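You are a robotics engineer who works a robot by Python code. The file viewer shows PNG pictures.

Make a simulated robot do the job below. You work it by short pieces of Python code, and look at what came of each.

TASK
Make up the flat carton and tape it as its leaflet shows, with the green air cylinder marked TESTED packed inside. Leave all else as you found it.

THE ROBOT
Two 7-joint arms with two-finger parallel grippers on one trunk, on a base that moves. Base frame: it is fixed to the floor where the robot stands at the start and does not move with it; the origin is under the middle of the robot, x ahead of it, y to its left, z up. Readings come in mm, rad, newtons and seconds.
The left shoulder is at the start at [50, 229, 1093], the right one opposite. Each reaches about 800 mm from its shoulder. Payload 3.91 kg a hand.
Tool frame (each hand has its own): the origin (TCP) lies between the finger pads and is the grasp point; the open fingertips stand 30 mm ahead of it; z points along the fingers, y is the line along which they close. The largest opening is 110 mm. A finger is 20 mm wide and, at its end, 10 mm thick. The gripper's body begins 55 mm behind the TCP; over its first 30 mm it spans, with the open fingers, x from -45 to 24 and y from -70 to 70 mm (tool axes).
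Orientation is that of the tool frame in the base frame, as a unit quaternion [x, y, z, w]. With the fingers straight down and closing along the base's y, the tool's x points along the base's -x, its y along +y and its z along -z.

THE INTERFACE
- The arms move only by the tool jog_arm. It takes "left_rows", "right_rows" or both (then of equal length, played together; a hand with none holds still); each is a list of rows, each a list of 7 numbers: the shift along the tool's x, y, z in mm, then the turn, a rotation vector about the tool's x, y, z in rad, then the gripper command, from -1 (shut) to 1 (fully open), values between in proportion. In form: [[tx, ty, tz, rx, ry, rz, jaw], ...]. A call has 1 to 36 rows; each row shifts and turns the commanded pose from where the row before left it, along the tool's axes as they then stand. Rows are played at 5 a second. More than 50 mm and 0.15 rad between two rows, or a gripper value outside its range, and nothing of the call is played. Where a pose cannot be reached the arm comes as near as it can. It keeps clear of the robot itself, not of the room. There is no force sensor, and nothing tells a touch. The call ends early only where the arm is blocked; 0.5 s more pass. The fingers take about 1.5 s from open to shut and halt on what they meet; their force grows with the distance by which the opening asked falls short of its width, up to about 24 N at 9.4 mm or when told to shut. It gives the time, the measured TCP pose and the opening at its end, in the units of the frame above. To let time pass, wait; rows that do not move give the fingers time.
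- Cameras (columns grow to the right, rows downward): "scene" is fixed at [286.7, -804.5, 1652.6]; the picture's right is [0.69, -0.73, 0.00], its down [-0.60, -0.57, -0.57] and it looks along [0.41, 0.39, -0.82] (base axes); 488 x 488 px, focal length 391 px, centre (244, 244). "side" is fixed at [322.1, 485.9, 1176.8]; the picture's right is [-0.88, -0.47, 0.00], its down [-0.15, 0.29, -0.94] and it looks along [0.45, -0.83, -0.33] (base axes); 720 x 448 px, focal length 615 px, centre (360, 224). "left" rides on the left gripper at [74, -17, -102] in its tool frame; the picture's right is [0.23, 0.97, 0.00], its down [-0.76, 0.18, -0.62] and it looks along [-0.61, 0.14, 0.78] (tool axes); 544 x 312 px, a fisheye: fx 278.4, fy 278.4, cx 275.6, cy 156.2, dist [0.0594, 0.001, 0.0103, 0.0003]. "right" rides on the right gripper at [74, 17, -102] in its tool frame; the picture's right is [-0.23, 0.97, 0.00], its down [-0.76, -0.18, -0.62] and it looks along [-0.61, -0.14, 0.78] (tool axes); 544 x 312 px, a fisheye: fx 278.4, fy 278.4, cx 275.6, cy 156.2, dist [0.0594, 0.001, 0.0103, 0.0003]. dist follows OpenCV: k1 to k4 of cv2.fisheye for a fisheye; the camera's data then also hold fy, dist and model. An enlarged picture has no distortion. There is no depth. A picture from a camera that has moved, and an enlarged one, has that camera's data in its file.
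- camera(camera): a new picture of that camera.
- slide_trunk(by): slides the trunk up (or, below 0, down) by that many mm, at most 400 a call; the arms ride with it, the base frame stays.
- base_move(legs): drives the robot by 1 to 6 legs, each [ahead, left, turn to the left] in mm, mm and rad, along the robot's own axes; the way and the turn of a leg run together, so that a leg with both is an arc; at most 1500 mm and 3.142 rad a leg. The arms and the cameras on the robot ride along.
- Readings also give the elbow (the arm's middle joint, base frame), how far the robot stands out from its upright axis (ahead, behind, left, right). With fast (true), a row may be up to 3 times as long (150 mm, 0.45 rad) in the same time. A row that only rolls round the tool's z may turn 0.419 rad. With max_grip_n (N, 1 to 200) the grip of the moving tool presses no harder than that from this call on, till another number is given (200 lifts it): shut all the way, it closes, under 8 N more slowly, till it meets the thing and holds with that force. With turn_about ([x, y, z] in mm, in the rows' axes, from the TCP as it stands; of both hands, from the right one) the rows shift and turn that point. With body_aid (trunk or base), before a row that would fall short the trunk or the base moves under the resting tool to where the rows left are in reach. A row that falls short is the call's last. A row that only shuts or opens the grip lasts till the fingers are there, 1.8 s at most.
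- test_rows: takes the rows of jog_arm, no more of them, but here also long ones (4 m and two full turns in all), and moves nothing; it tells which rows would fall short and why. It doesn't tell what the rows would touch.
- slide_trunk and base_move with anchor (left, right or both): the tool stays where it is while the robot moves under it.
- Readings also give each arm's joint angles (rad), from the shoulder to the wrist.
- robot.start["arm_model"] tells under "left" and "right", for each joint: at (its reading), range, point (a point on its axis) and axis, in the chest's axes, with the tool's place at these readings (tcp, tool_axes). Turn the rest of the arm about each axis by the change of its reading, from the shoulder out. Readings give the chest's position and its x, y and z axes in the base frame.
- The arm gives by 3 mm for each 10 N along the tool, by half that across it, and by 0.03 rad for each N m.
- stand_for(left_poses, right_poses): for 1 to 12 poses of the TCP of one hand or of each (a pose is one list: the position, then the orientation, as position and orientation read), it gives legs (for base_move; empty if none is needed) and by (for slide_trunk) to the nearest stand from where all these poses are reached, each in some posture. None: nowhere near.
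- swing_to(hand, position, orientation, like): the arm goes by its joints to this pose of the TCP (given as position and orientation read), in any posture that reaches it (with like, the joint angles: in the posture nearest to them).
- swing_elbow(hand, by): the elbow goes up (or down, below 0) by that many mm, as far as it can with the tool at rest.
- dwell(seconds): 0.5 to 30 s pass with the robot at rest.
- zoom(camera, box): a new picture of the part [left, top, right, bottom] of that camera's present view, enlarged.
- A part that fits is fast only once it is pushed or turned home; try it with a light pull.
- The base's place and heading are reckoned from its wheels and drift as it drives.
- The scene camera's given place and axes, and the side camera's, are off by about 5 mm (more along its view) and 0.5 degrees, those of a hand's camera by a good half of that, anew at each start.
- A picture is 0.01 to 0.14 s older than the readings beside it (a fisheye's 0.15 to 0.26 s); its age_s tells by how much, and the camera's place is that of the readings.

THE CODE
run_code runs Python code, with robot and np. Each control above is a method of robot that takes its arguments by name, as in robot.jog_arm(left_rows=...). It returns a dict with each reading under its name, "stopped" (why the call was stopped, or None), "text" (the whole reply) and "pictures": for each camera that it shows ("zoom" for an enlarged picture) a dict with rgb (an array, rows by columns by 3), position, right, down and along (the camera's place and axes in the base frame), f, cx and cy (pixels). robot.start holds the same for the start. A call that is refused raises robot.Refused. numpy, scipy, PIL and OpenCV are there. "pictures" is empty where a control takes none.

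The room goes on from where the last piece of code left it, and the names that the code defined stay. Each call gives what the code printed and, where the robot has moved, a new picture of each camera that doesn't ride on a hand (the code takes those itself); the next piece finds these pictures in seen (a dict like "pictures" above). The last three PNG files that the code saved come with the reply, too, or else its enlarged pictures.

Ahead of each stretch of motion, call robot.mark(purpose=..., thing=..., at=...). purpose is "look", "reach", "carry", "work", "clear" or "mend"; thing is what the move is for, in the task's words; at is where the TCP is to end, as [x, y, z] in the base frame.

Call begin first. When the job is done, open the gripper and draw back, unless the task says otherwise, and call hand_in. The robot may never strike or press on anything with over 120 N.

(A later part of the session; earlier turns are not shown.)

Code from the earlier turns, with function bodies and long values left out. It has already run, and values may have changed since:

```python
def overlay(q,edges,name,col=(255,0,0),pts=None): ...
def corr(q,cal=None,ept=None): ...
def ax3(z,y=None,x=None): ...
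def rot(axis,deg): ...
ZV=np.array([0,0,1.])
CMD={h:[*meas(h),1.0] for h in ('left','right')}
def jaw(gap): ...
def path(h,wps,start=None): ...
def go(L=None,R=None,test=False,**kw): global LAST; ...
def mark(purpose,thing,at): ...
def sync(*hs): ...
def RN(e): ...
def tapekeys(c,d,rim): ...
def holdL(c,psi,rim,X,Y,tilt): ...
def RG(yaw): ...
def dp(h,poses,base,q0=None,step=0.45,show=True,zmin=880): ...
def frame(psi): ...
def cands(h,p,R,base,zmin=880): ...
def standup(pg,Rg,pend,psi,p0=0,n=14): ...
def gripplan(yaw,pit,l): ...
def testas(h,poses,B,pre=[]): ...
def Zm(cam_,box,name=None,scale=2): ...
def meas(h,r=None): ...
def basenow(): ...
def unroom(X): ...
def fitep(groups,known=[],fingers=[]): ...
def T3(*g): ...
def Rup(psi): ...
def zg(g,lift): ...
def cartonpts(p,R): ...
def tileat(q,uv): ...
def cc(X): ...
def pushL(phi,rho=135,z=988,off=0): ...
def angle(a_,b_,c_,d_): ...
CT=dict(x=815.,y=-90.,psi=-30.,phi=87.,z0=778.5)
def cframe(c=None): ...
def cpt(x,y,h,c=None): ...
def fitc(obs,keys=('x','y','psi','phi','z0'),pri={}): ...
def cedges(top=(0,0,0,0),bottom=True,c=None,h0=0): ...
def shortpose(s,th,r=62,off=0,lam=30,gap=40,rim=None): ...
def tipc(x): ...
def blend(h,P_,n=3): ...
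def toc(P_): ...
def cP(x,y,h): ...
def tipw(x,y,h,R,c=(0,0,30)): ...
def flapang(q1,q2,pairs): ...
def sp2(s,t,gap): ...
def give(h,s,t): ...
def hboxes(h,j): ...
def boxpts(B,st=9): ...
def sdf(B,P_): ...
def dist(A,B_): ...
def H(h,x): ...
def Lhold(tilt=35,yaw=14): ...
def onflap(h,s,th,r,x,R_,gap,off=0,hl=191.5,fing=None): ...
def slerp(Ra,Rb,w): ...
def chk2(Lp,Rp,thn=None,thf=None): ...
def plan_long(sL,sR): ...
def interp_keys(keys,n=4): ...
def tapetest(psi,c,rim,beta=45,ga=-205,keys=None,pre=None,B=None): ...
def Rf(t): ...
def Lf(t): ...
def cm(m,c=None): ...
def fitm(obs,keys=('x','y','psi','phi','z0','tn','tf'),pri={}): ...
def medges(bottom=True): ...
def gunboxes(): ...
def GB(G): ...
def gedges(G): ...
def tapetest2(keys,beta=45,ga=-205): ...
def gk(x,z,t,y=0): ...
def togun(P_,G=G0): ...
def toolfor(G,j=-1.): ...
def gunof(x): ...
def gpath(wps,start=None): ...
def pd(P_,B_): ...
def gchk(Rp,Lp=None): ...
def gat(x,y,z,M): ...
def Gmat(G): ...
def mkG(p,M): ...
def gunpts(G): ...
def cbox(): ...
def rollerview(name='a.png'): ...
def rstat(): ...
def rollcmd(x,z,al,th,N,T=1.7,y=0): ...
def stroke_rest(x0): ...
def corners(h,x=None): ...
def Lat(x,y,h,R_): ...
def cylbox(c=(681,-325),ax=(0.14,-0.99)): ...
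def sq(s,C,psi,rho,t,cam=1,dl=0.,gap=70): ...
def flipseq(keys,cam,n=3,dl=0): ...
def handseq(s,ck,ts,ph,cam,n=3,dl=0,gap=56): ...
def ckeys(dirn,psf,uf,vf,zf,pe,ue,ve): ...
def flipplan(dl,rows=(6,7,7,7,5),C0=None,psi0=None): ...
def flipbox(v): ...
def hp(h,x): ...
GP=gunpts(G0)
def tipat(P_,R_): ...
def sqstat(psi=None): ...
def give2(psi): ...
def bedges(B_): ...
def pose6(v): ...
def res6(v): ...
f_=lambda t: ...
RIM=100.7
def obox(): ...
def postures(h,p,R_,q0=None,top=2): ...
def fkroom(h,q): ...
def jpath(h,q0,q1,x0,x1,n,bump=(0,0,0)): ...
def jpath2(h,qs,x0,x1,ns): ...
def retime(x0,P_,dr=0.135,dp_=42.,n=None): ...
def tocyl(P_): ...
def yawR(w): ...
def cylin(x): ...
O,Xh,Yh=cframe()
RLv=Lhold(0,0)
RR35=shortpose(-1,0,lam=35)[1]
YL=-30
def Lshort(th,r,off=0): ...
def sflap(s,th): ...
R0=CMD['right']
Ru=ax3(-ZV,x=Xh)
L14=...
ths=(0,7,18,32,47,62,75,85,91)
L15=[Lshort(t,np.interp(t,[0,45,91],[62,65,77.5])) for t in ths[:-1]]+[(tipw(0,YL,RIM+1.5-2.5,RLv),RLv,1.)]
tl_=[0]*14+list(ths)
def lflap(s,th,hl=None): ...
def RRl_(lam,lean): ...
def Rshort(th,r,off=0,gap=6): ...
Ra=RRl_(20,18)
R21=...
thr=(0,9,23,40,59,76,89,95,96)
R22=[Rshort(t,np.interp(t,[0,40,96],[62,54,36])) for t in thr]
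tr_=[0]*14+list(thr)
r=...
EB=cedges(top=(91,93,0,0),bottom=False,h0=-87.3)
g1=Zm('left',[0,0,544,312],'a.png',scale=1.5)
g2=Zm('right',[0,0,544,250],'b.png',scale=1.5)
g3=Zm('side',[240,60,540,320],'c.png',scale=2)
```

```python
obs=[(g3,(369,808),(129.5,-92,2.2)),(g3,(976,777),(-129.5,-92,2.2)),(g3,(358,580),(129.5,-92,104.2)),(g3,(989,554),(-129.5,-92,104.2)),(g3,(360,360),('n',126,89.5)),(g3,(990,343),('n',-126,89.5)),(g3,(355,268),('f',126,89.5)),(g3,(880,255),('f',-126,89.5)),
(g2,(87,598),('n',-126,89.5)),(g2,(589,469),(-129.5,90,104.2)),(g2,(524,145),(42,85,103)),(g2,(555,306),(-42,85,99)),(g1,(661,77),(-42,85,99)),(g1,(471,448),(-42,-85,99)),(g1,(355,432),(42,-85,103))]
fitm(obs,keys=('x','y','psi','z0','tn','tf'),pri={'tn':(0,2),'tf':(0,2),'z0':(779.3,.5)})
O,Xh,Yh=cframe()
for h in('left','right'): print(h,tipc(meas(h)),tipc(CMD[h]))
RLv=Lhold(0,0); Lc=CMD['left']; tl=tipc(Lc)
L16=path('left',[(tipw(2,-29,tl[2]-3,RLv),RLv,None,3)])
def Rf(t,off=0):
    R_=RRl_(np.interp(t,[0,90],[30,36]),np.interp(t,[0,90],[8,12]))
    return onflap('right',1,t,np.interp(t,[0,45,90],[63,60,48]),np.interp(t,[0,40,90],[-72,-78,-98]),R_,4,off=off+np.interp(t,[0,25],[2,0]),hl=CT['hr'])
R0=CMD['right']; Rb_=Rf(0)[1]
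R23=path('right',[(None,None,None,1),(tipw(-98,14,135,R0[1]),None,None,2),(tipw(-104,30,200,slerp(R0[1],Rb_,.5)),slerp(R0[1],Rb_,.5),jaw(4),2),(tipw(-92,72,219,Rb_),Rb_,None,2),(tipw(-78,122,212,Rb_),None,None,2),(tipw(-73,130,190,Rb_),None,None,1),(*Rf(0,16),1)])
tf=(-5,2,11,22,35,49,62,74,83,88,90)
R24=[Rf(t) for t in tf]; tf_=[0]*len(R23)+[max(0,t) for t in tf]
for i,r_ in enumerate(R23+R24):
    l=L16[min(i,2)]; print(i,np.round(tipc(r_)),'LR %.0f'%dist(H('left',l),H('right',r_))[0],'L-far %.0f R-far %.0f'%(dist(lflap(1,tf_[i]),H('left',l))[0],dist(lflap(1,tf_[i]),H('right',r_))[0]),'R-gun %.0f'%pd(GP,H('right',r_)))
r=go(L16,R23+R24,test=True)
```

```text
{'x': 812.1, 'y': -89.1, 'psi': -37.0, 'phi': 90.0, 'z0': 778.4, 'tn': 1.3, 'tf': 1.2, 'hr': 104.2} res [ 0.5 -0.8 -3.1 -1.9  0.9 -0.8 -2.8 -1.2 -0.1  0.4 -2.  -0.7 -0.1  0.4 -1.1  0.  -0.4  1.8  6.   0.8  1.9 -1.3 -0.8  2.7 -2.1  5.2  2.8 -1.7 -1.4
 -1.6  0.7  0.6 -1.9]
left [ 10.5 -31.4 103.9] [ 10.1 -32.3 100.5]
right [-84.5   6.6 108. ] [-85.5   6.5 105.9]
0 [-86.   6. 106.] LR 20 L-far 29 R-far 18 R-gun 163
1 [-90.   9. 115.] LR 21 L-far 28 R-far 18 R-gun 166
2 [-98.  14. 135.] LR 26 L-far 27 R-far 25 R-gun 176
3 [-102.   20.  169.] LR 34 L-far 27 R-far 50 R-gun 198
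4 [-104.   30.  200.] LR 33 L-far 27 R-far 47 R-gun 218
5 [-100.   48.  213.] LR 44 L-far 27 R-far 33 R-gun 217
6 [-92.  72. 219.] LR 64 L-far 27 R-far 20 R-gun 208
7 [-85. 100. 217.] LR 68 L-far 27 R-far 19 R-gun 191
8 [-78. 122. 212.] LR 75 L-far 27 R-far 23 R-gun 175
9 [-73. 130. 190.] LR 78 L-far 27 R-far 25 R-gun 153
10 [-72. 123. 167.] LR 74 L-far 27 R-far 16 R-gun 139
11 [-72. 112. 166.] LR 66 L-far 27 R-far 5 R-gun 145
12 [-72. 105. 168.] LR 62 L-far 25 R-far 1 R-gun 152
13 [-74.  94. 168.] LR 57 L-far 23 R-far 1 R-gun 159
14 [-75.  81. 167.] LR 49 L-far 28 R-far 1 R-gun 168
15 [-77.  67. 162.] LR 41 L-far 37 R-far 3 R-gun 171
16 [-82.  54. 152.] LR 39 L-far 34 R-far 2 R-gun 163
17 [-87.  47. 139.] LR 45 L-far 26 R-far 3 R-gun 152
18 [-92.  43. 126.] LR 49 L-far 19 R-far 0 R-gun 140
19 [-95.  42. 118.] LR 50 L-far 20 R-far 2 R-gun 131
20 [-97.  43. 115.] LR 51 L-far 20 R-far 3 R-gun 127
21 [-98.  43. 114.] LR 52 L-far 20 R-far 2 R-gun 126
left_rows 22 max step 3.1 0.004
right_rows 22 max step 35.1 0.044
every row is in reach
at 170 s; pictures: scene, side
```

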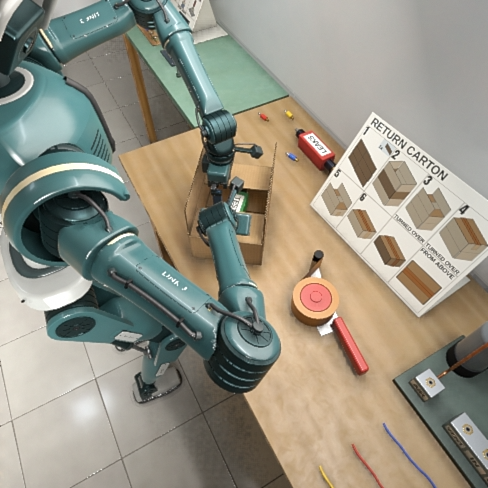

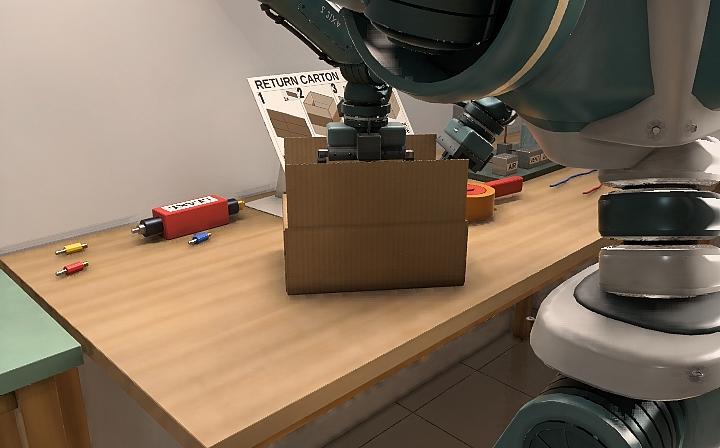

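```python
L16=path('left',[(tipw(3,-30,tl[2]-3,RLv),RLv,None,2)])
R23=[tuple(CMD['right'])]+R23
mark('reach','carton long flaps',R23[-1][0])
r=go(L16,R23)
if not r.get('stopped'):
    mark('work','carton long flaps',R24[6][0])
    r=go(None,R24[:7])
CT['tf']=62; CT['tn']=1
g1=Zm('left',[0,0,544,312],'a.png',scale=1.5); overlay(corr(g1),medges(False),'a.png')
g2=Zm('scene',[160,110,320,290],'b.png',scale=2); overlay(corr(g2),medges(False),'b.png')
g3=Zm('side',[240,60,540,320],'c.png',scale=2); overlay(corr(g3),medges(False),'c.png')
```

```text
left at [790.1 -70.1 910.4] off [ 0.2 -1.5  4.6] rot [ 0.1 -0.4 -0. ] gap 108.3 q [1.801, -0.016, -2.149, 1.656, -1.356, 0.99, 0.89]
right at [ 860.7 -235.5  970.6] off [-0.  -0.9 -0.7] rot [ 0.2  0.1 -0.1] gap 5.8 q [1.482, 1.143, -1.686, 1.957, -1.461, 0.897, -0.147]
t 172.7 chest [ 406.3  -26.6 1201.2]
left at [789.2 -69.9 908.3] off [-0.7 -1.2  2.5] rot [ 0.   0.1 -0.2] gap 108.4 q [1.799, -0.016, -2.147, 1.658, -1.353, 0.988, 0.885]
right at [ 793.3 -203.2  946.5] off [ 2.6 -0.4  4.3] rot [ 0.3 -0.8 -0.3] gap 4.1 q [1.374, 1.232, -1.726, 2.203, -1.688, 0.714, 0.07]
t 174.5 chest [ 406.1  -26.2 1201.3]
at 175 s; pictures: scene, side, a.png, b.png, c.png
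```

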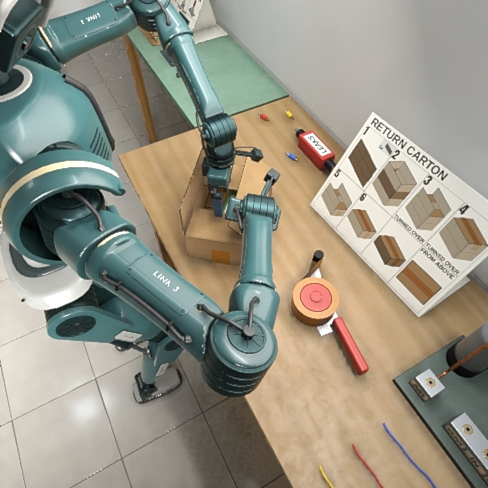

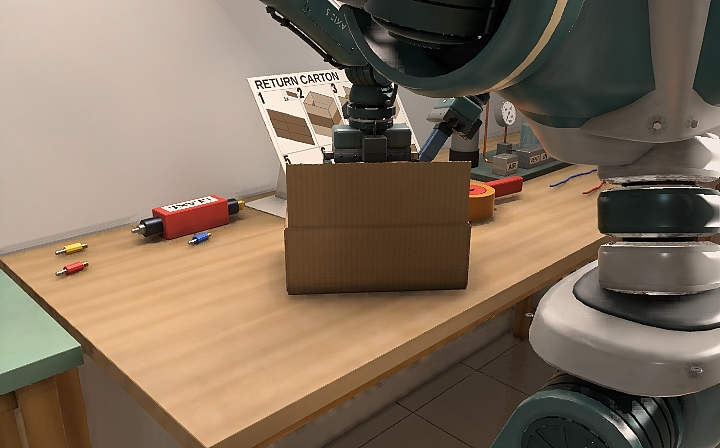

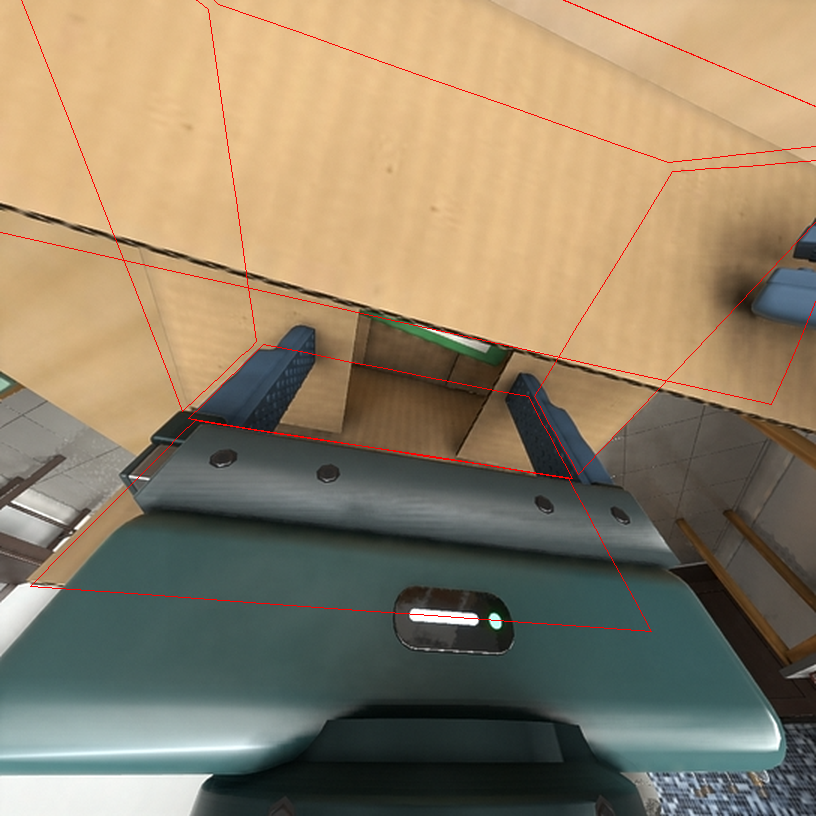

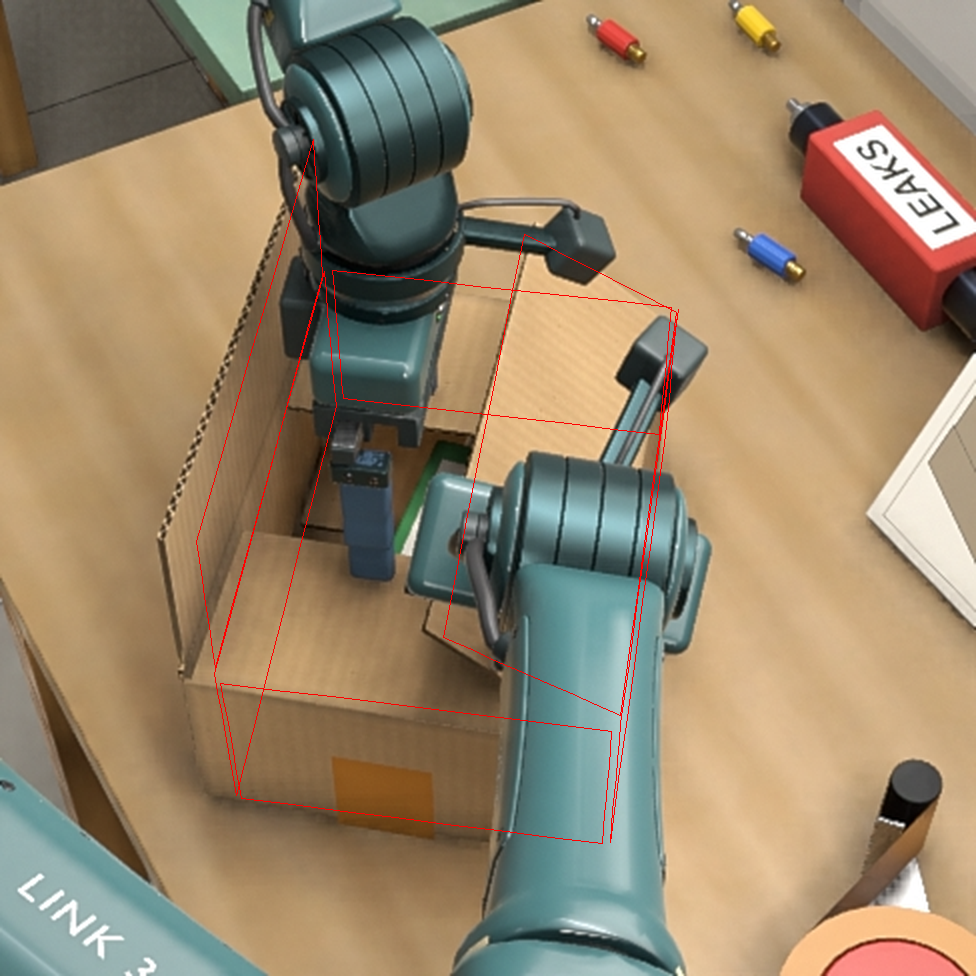

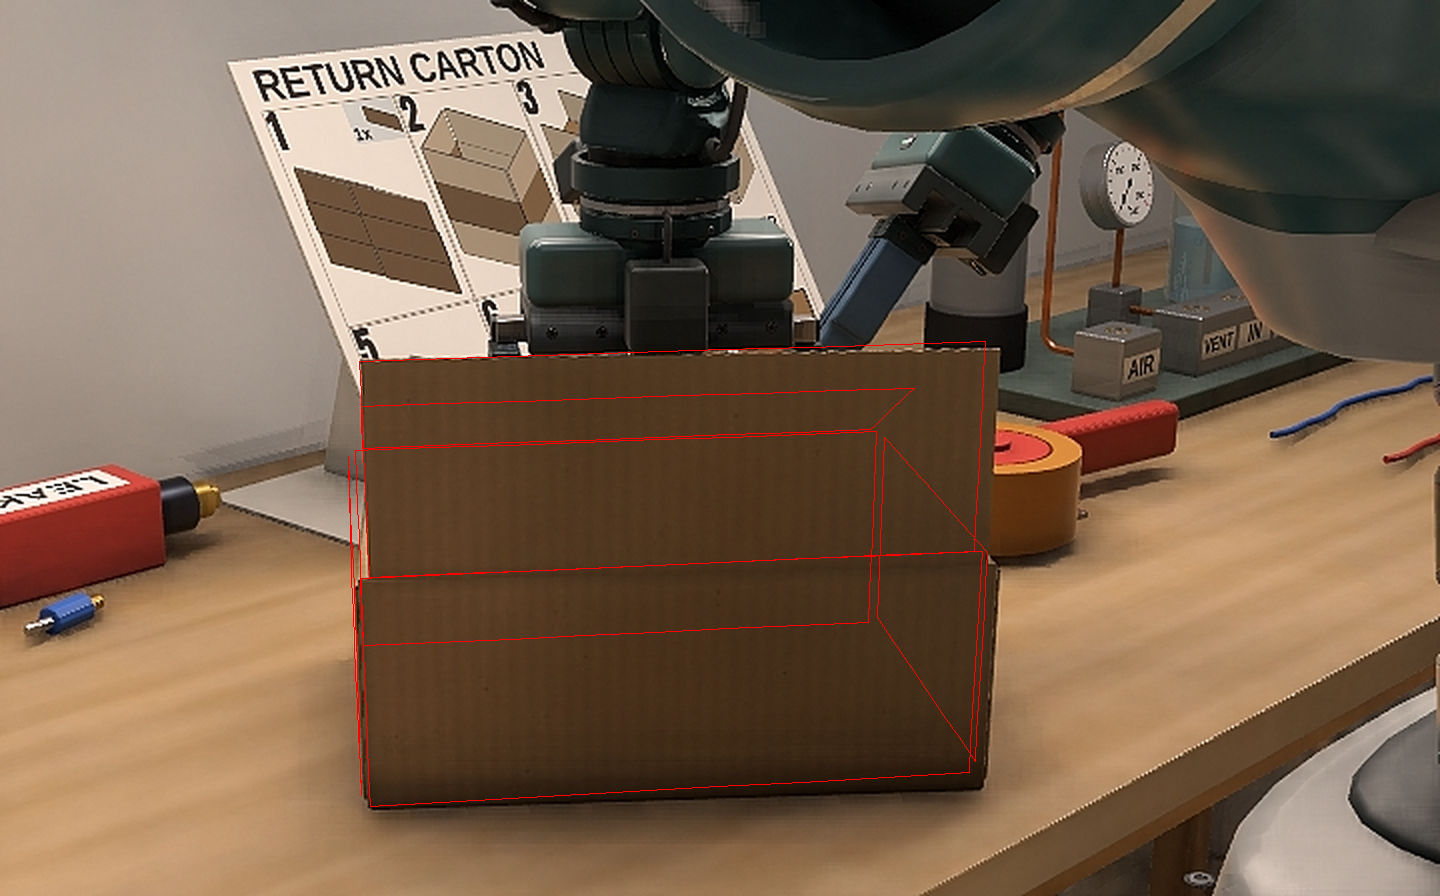

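```python
obs=[(g3,(369,807),(129.5,-92,2.2)),(g3,(983,789),(-129.5,-92,2.2)),(g3,(358,581),(129.5,-92,104.2)),(g3,(998,566),(-129.5,-92,104.2)),(g3,(362,361),('n',126,89.5)),(g3,(998,348),('n',-126,89.5)),
(g2,(160,537),('n',-126,89.5)),(g2,(181,672),(-129.5,-92,104.2)),(g2,(207,792),(-131,-92,2.2)),(g2,(425,626),('f',-126,89.5)),(g2,(673,310),('f',126,0)),(g1,(457,455),(-42,-85,101)),(g1,(342,433),(42,-85,101))]
fitm(obs,keys=('x','y','psi','z0','tn','tf'),pri={'tn':(0,2),'z0':(779.3,.5)})
O,Xh,Yh=cframe()
for h in('left','right'): print(h,tipc(meas(h)),tipc(CMD[h]))
print(corners('left'))
overlay(corr(g1),medges(False),'a.png'); overlay(corr(g2),medges(False),'b.png')
```

```text
{'x': 803.2, 'y': -87.4, 'psi': -39.4, 'phi': 90.0, 'z0': 778.7, 'tn': -0.1, 'tf': 53.6, 'hr': 104.2} res [ 0.9  0.5 -2.2 -1.7  1.2 -0.6 -2.6 -2.1 -0.5  0.9 -0.6  0.7  0.3 -0.   1.8 -1.1  1.   0.9  0.6  1.  -1.8  6.6  0.7  4.1 -3.   3.5 -0.1 -1.2]
left [  4.6 -22.   99.6] [  6.1 -22.1  97.2]
right [-78.8  60.8 143.6] [-80.5  58.2 139.1]
[[-55.7 -29.6  99.7]
 [ 64.2 -34.3  99.6]]
at 175 s; pictures: a.png, b.png
```

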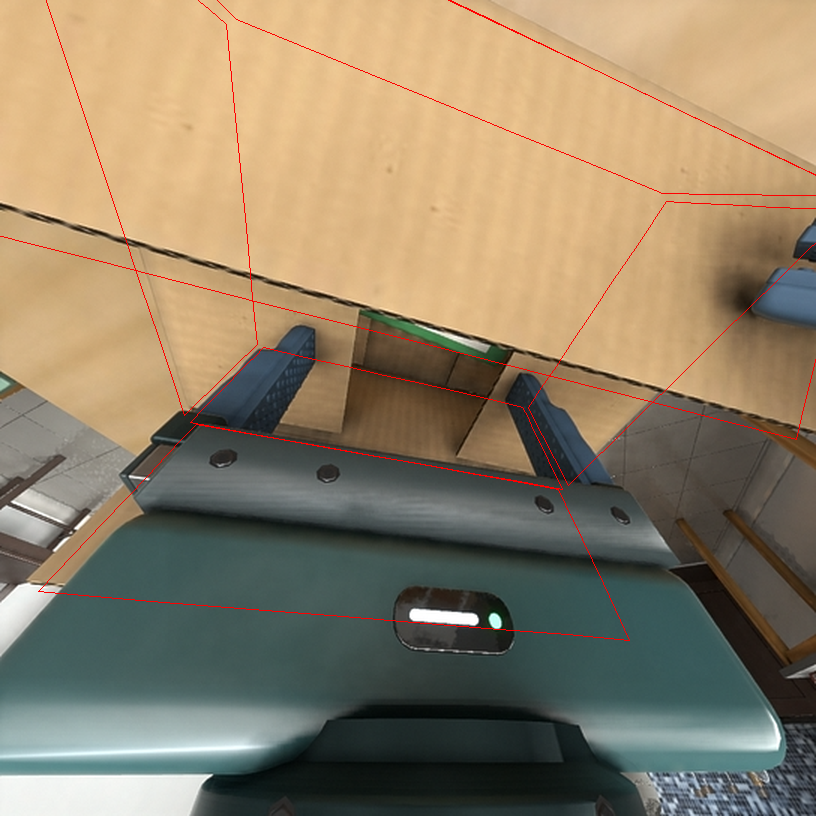

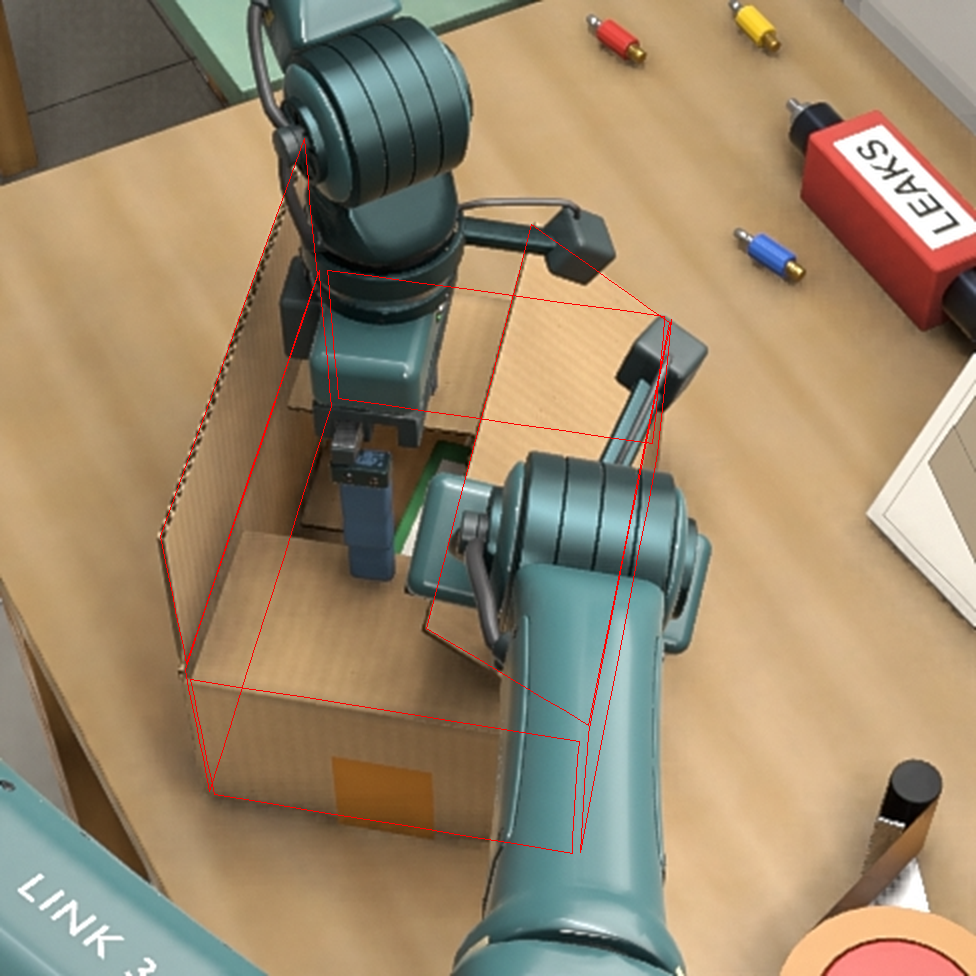

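```python
CT['x']+=2*Yh[0]; CT['y']+=2*Yh[1]; CT['z0']=779.2; O,Xh,Yh=cframe()
RRf=CMD['right'][1]
def Rf(t,off=0): return onflap('right',1,t,np.interp(t,[54,90],[54,48]),np.interp(t,[54,90],[-81,-94]),RRf,4,off=off,hl=CT['hr'])
print(tipc(Rf(56,-3)),tipc(CMD['right']))
R25=[Rf(t,-2.5) for t in(64,73,81,87,90)]
def Lf(t,off=0): return onflap('left',-1,t,np.interp(t,[0,48,70,85],[60,58,60,68]),np.interp(t,[0,85],[-6,-6]),Lhold(np.interp(t,[0,30,85],[15,18,32]),np.interp(t,[0,85],[18,22])),80,off=off,hl=CT['hr'])
L0=CMD['left']; RLb=Lf(0)[1]
L17=path('left',[(tipw(6,-24,135,L0[1]),None,None,2),(tipw(4,-36,200,slerp(L0[1],RLb,.25)),slerp(L0[1],RLb,.25),jaw(96),2),(tipw(0,-78,219,slerp(L0[1],RLb,.55)),slerp(L0[1],RLb,.55),jaw(86),2),(tipw(-4,-130,212,slerp(L0[1],RLb,.9)),slerp(L0[1],RLb,.9),jaw(80),2),(tipw(-6,-139,190,RLb),RLb,None,1),(*Lf(0,16),1)])
tn=(-5,2,11,22,35,49,62,73,80,84); L18=[Lf(t) for t in tn]
RLh=Lhold(32,22); HT=CT['hr']+2.2
L19=path('left',[(tipw(-7,-8,HT+10,RLh),RLh,None,2),(tipw(-8,8,HT+7,RLh),None,None,2),(tipw(-8,10,HT+5.3-3,RLh),None,None,2)],start=L18[-1])
tn_=[0]*len(L17)+[max(t,0) for t in tn]+[85]*6
for i,l in enumerate(L17+L18+L19): print(i,np.round(tipc(l)),'LR %.0f'%dist(H('left',l),H('right',R25[-1]))[0],'near %.0f far %.0f'%(dist(lflap(-1,tn_[i]),H('left',l))[0],dist(lflap(1,90),H('left',l))[0]))
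r=go([tuple(L0)]*5+L17+L18+L19,R25,test=True)
```

```text
[-81.7  50.8 141. ] [-80.5  56.2 138.6]
0 [  6. -24. 113.] LR 51 near 19 far 15
1 [  6. -24. 135.] LR 54 near 34 far 32
2 [  5. -27. 170.] LR 63 near 42 far 66
3 [  4. -36. 200.] LR 72 near 38 far 97
4 [  2. -54. 213.] LR 80 near 26 far 114
5 [  0. -78. 219.] LR 94 near 25 far 129
6 [  -2. -107.  217.] LR 112 near 23 far 142
7 [  -4. -130.  212.] LR 128 near 25 far 153
8 [  -6. -139.  190.] LR 133 near 22 far 145
9 [  -6. -133.  164.] LR 127 near 16 far 125
10 [  -6. -122.  162.] LR 118 near 6 far 115
11 [  -6. -115.  165.] LR 112 near 1 far 110
12 [  -6. -104.  168.] LR 104 near 3 far 103
13 [ -6. -91. 168.] LR 94 near 1 far 93
14 [ -6. -74. 164.] LR 83 near 3 far 79
15 [ -6. -57. 154.] LR 75 near 1 far 62
16 [ -6. -43. 141.] LR 66 near 0 far 43
17 [ -6. -34. 131.] LR 57 near 1 far 31
18 [ -6. -28. 124.] LR 51 near 1 far 21
19 [ -6. -24. 119.] LR 48 near 2 far 15
20 [ -7. -16. 118.] LR 42 near 1 far 9
21 [ -7.  -8. 116.] LR 38 near -0 far 6
22 [ -8.   2. 115.] LR 34 near -0 far 4
23 [ -8.   8. 113.] LR 31 near -1 far 2
24 [ -8.   9. 111.] LR 31 near -3 far 1
25 [ -8.  10. 109.] LR 30 near -3 far -0
left_rows 31 max step 35.1 0.066
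right_rows 31 max step 11.2 0.0
every row is in reach
at 175 s; pictures: scene, side
```

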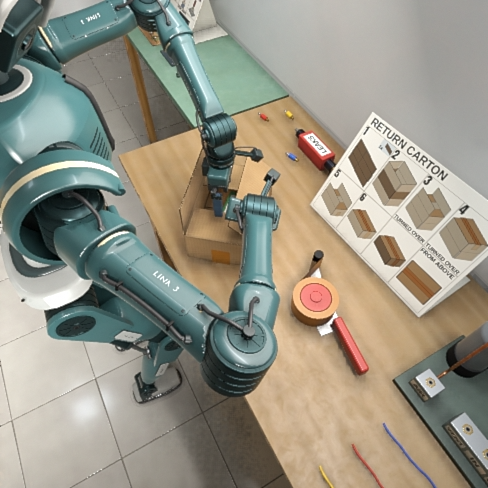

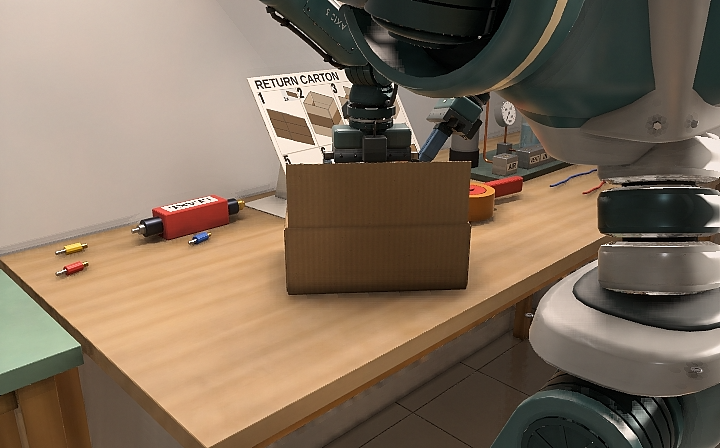

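```python
def Rf(t,off=0): return onflap('right',1,t,np.interp(t,[54,90],[48,47]),np.interp(t,[54,90],[-81,-92]),RRf,4,off=off,hl=CT['hr'])
R25=[Rf(t,-2.5) for t in(64,73,81,87,90)]
mark('work','carton long flaps',R25[-1][0])
r=go(None,R25[:4])
mark('reach','carton long flaps',L17[-1][0])
r=go(L17,R25[4:])
CT['tf']=90; CT['tn']=0
g1=Zm('left',[0,0,544,250],'a.png',scale=1.5); overlay(corr(g1),medges(False),'a.png')
g2=Zm('scene',[160,110,320,290],'b.png',scale=2); overlay(corr(g2),medges(False),'b.png')
g3=Zm('side',[240,60,540,320],'c.png',scale=2); overlay(corr(g3),medges(False),'c.png')
```

```text
left at [788.7 -71.7 908.8] off [-1.2 -3.   3. ] rot [-0.1  0.  -0.3] gap 108.1 q [1.799, -0.016, -2.147, 1.658, -1.353, 0.988, 0.883]
right at [ 775.4 -202.6  921.5] off [0.8 0.7 5.1] rot [ 0.3 -1.  -0.2] gap 4.9 q [1.304, 1.246, -1.761, 2.229, -1.796, 0.653, 0.105]
t 175.6 chest [ 406.1  -26.5 1201.2]
left at [692.1  -8.1 974.4] off [ 1.1 -1.9  2. ] rot [ 0.   0.  -0.1] gap 80.1 q [2.155, 0.103, -2.169, 2.353, -1.791, 0.86, 1.869]
right at [ 773.7 -203.2  918.7] off [-0.1  0.6  4.2] rot [ 0.2 -0.9 -0.1] gap 4.4 q [1.339, 1.248, -1.805, 2.231, -1.794, 0.642, 0.105]
t 178.0 chest [ 406.8  -26.3 1200. ]
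at 178 s; pictures: scene, side, a.png, b.png, c.png
```

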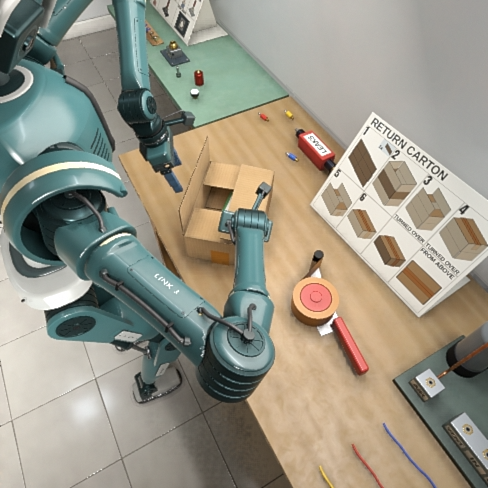

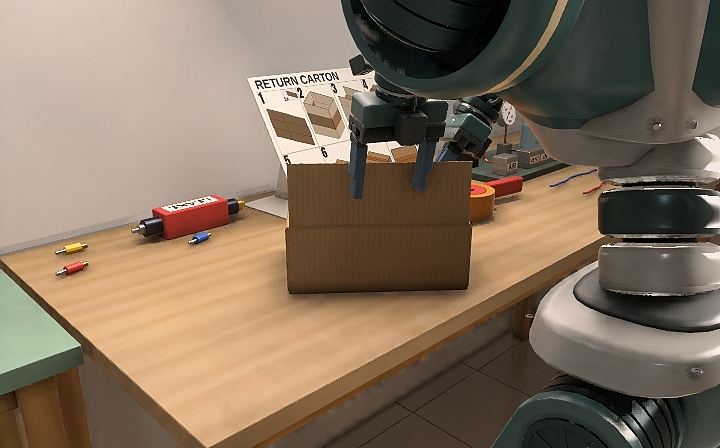

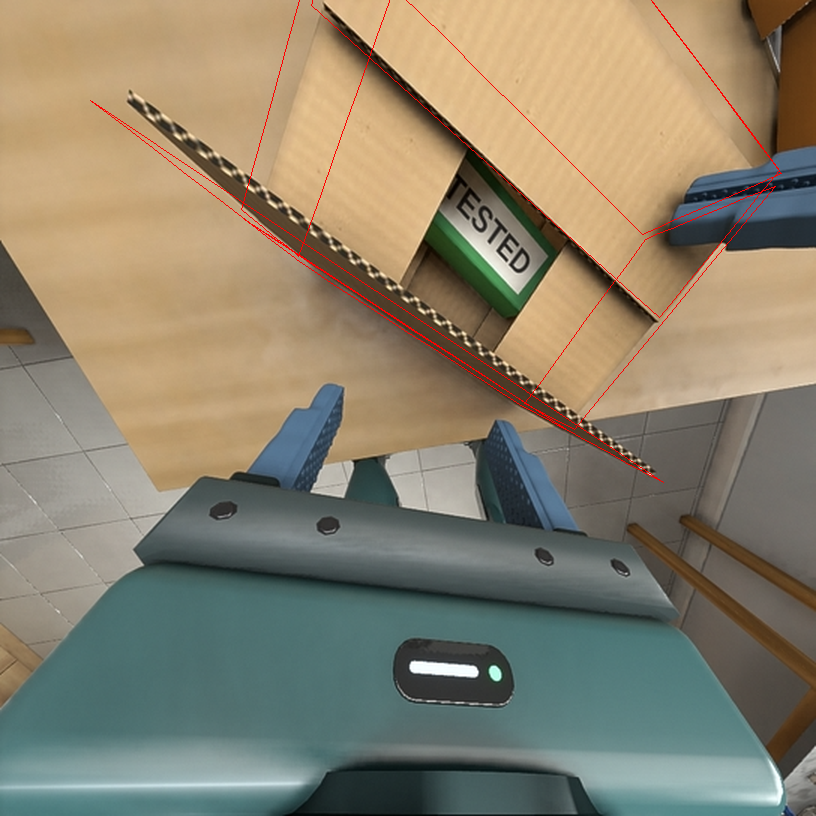

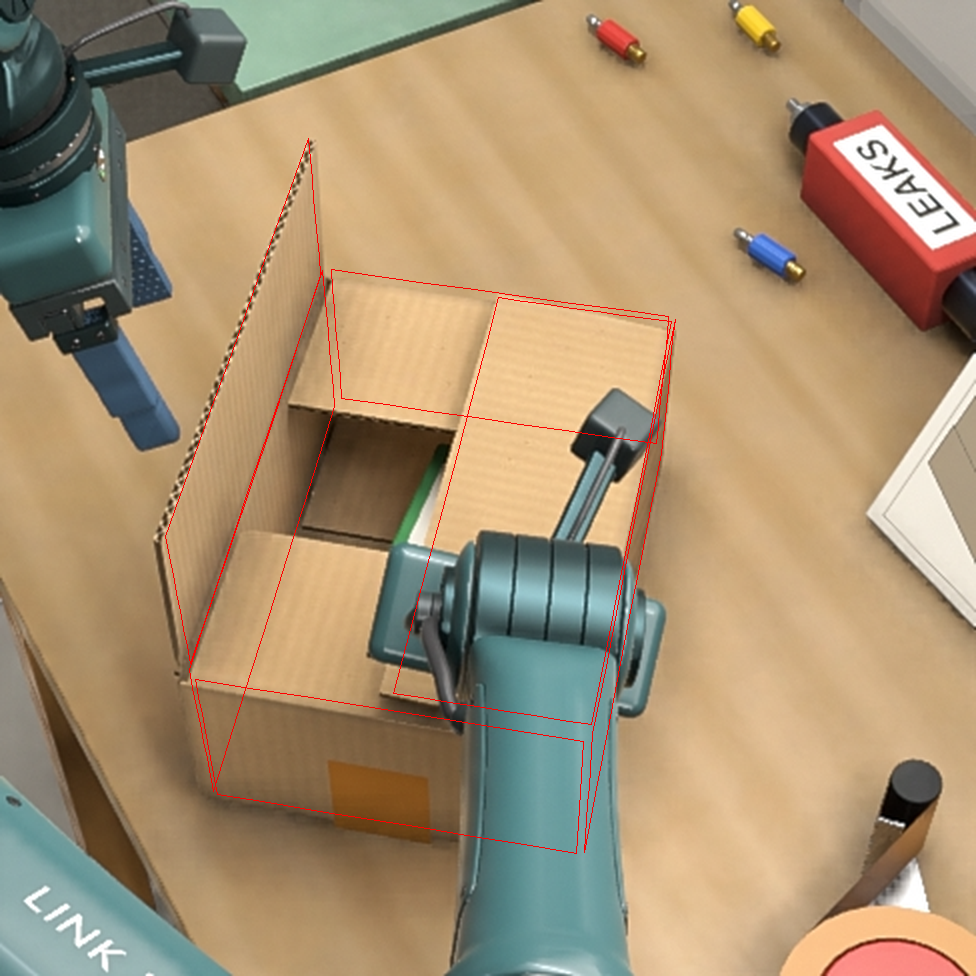

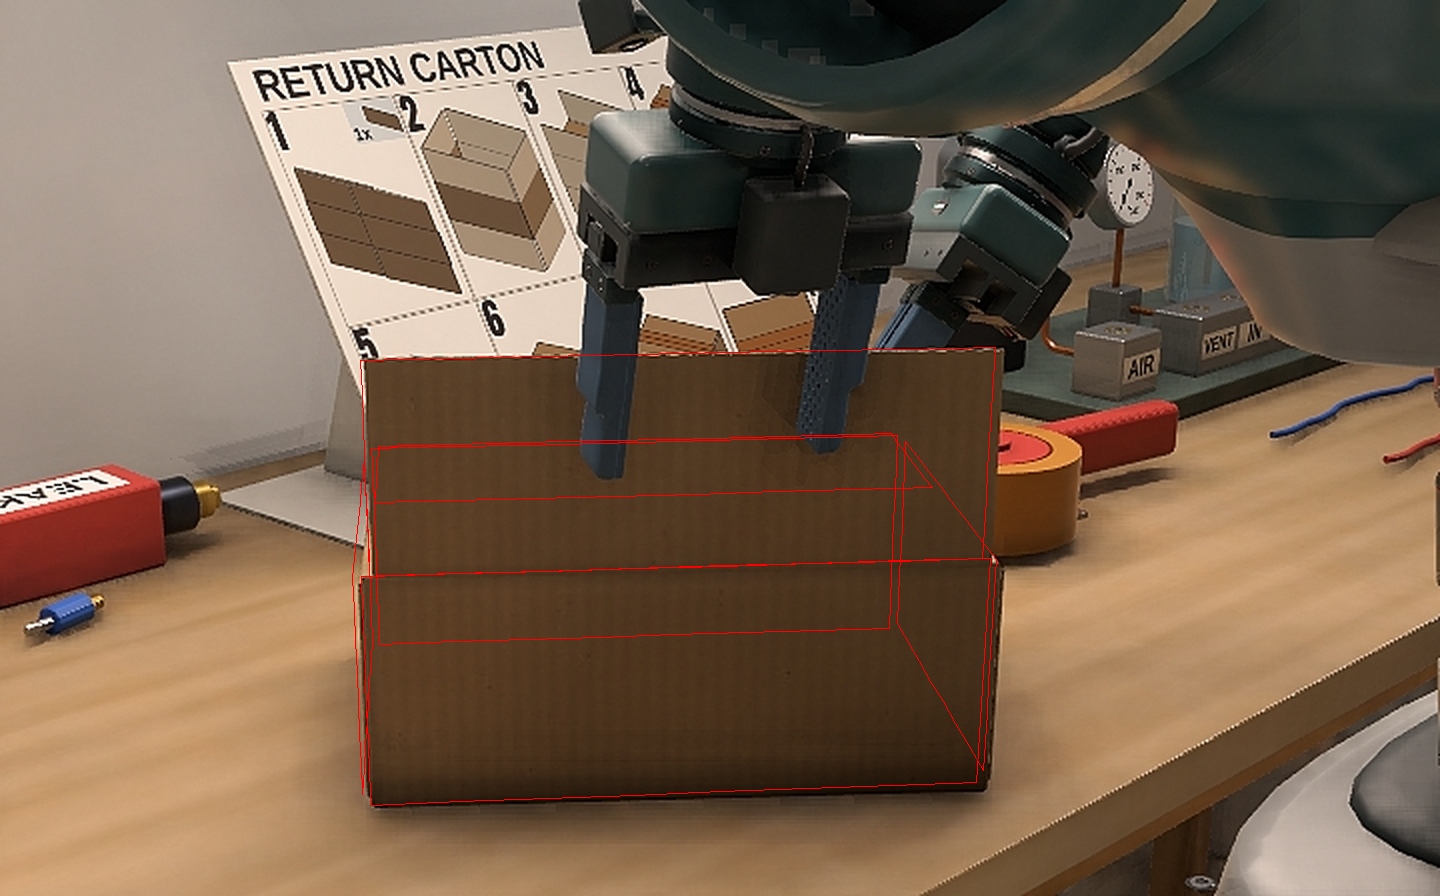

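```python
obs=[(g3,(372,807),(129.5,-92,2.2)),(g3,(986,791),(-129.5,-92,2.2)),(g3,(361,579),(129.5,-92,104.2)),(g3,(1003,567),(-129.5,-92,104.2)),(g3,(366,359),('n',126,89.5)),(g3,(1003,350),('n',-126,89.5)),
(g2,(157,539),('n',-126,89.5)),(g2,(177,675),(-129.5,-92,104.2)),(g2,(381,692),('f',-126,89.5)),(g2,(669,325),('f',126,0)),(g2,(312,143),('n',126,89.5)),(g2,(497,298),('f',126,89.5)),
(g1,(128,96),('n',126,89.5)),(g1,(656,473),('n',-126,89.5)),(g1,(326,2),('f',126,89.5)),(g1,(657,319),('f',-126,89.5))]
fitm(obs,keys=('x','y','psi','z0','tn','tf'),pri={'z0':(779.3,.5)})
O,Xh,Yh=cframe()
for h in('left','right'): print(h,tipc(meas(h)),tipc(CMD[h]))
sync('left')
L18=[Lf(t,-1.5) for t in tn]
R26=path('right',[(CMD['right'][0]-[0,0,1.5],None,None,2)])
mark('work','carton long flaps',L18[-1][0])
r=go(L18,R26)
CT['tf']=90; CT['tn']=84
g1=Zm('left',[0,0,544,312],'a.png',scale=1.5); overlay(corr(g1),medges(False),'a.png')
g2=Zm('scene',[160,110,320,290],'b.png',scale=2); overlay(corr(g2),medges(False),'b.png')
g3=Zm('side',[260,130,500,320],'c.png',scale=2); overlay(corr(g3),medges(False),'c.png')
```

```text
{'x': 801.7, 'y': -91.5, 'psi': -40.4, 'phi': 90.0, 'z0': 776.4, 'tn': 1.7, 'tf': 87.3, 'hr': 104.2} res [ 2.3  0.8 -1.  -0.1  2.7  1.  -2.2 -0.2  0.7  2.3 -0.8  1.6  3.2  2.8  2.4  0.7  2.   2.7  2.2  4.9  2.3  2.2  1.9  2.1 -8.8 -0.1  3.8  6.5 -4.7
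  1.9  4.8  5.6 -5.8]
left [  -5.  -130.2  169. ] [  -4.3 -132.3  167. ]
right [-86.4  45.7 118.1] [-87.1  45.9 113.7]
left at [762.6 -74.  920.1] off [-1.7  1.3  0.6] rot [-0.1 -0.1 -0.2] gap 80.0 q [1.953, -0.122, -2.262, 2.089, -2.236, 0.976, 2.187]
right at [ 773.5 -205.   917.4] off [-0.3 -1.3  4.4] rot [ 0.1 -0.6 -0.3] gap 5.0 q [1.342, 1.253, -1.801, 2.232, -1.791, 0.649, 0.108]
t 180.5 chest [ 406.   -26.2 1198.1]
at 180 s; pictures: scene, side, a.png, b.png, c.png
```

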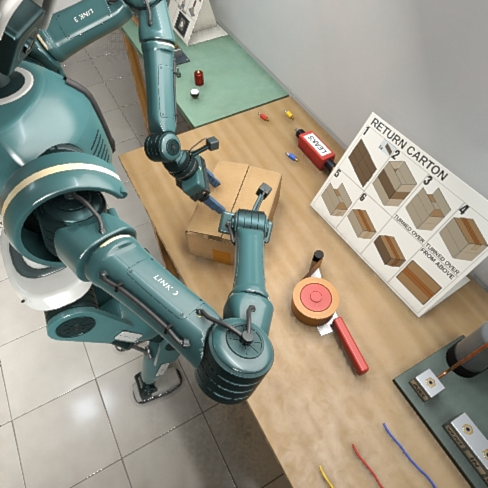

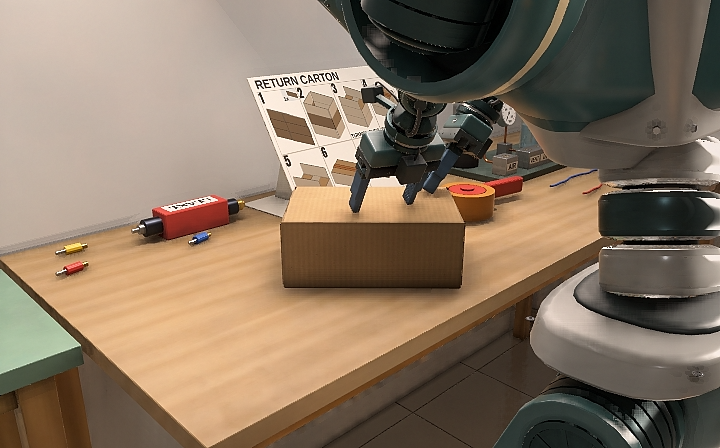

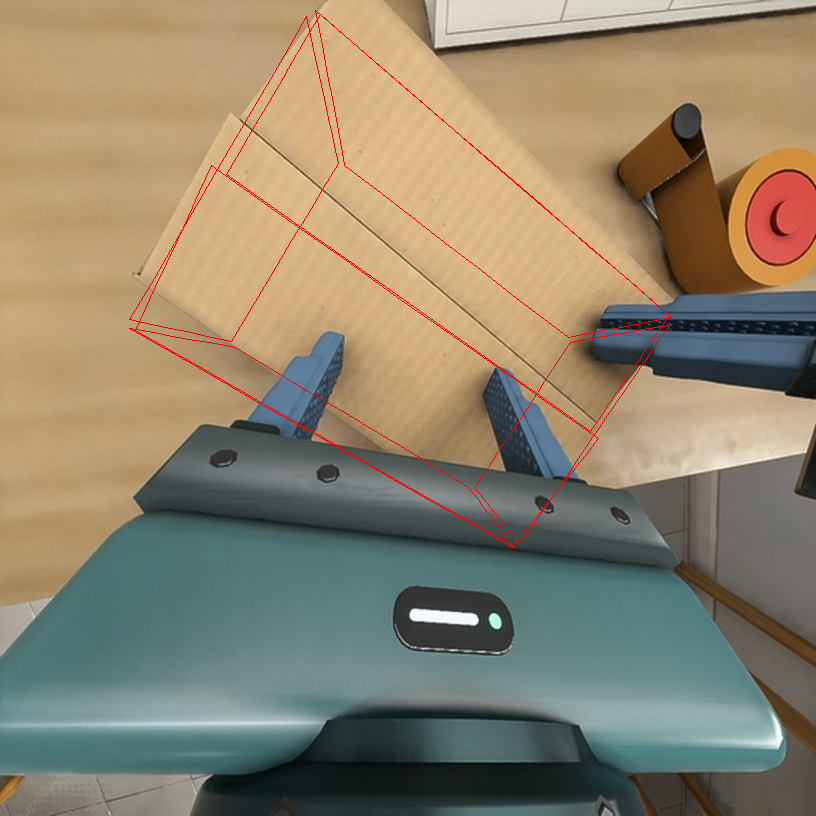

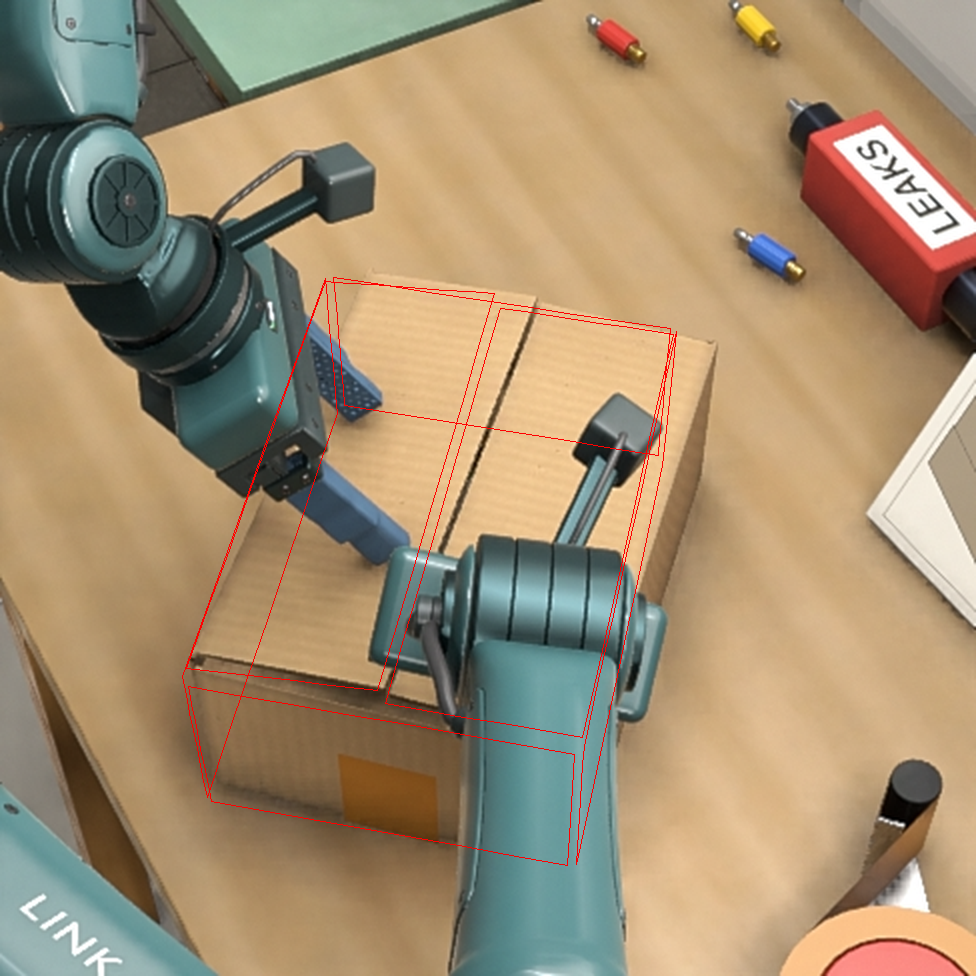

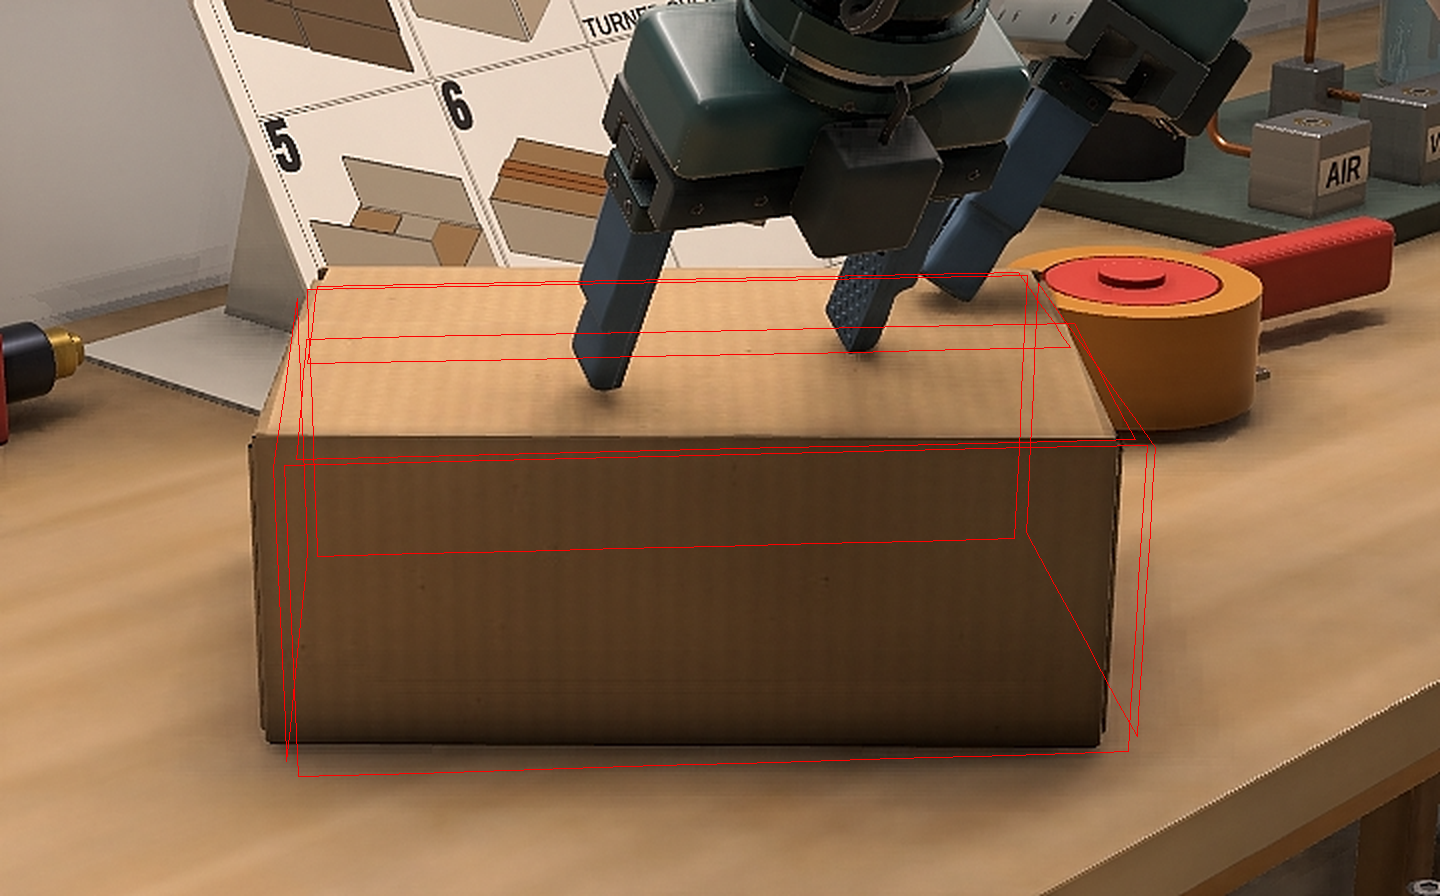

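```python
CT['z0']=779.3
obs=[(g3,(267,741),(129.5,-92,2.2)),(g3,(1099,745),(-129.5,-92,2.2)),(g3,(253,436),(129.5,-92,104.2)),(g3,(1119,439),(-129.5,-92,104.2)),(g3,(328,267),('f',126,0)),
(g2,(373,271),('n',126,0)),(g2,(537,298),('n',126,89.5)),(g2,(711,345),('f',126,0)),(g2,(203,655),('n',-126,0)),(g2,(387,688),('n',-126,89.5)),
(g1,(233,114),('n',126,89.5)),(g1,(141,274),('n',126,0)),(g1,(596,422),('n',-126,89.5))]
print(g1['cam'],g2['cam'],g3['cam'])
fitm(obs,keys=('x','y','psi','tn','tf'))
for q,n in((g1,'a.png'),(g2,'b.png'),(g3,'c.png')): overlay(corr(q),medges(False),n)
```

```text
left scene side
{'x': 814.7, 'y': -98.7, 'psi': -44.6, 'phi': 90.0, 'z0': 779.3, 'tn': 86.2, 'tf': 192.1, 'hr': 104.2} res [ 1.4 -1.8 -1.8 -2.6  1.3 -1.8 -2.4 -2.5  0.6 -0.3  1.   0.4  2.6 -0.1  2.2 -0.1  0.6 -2.3  2.4 -0.5  0.2  2.6 -4.2  2.7  2.7  4.6]
at 180 s; pictures: a.png, b.png, c.png
```

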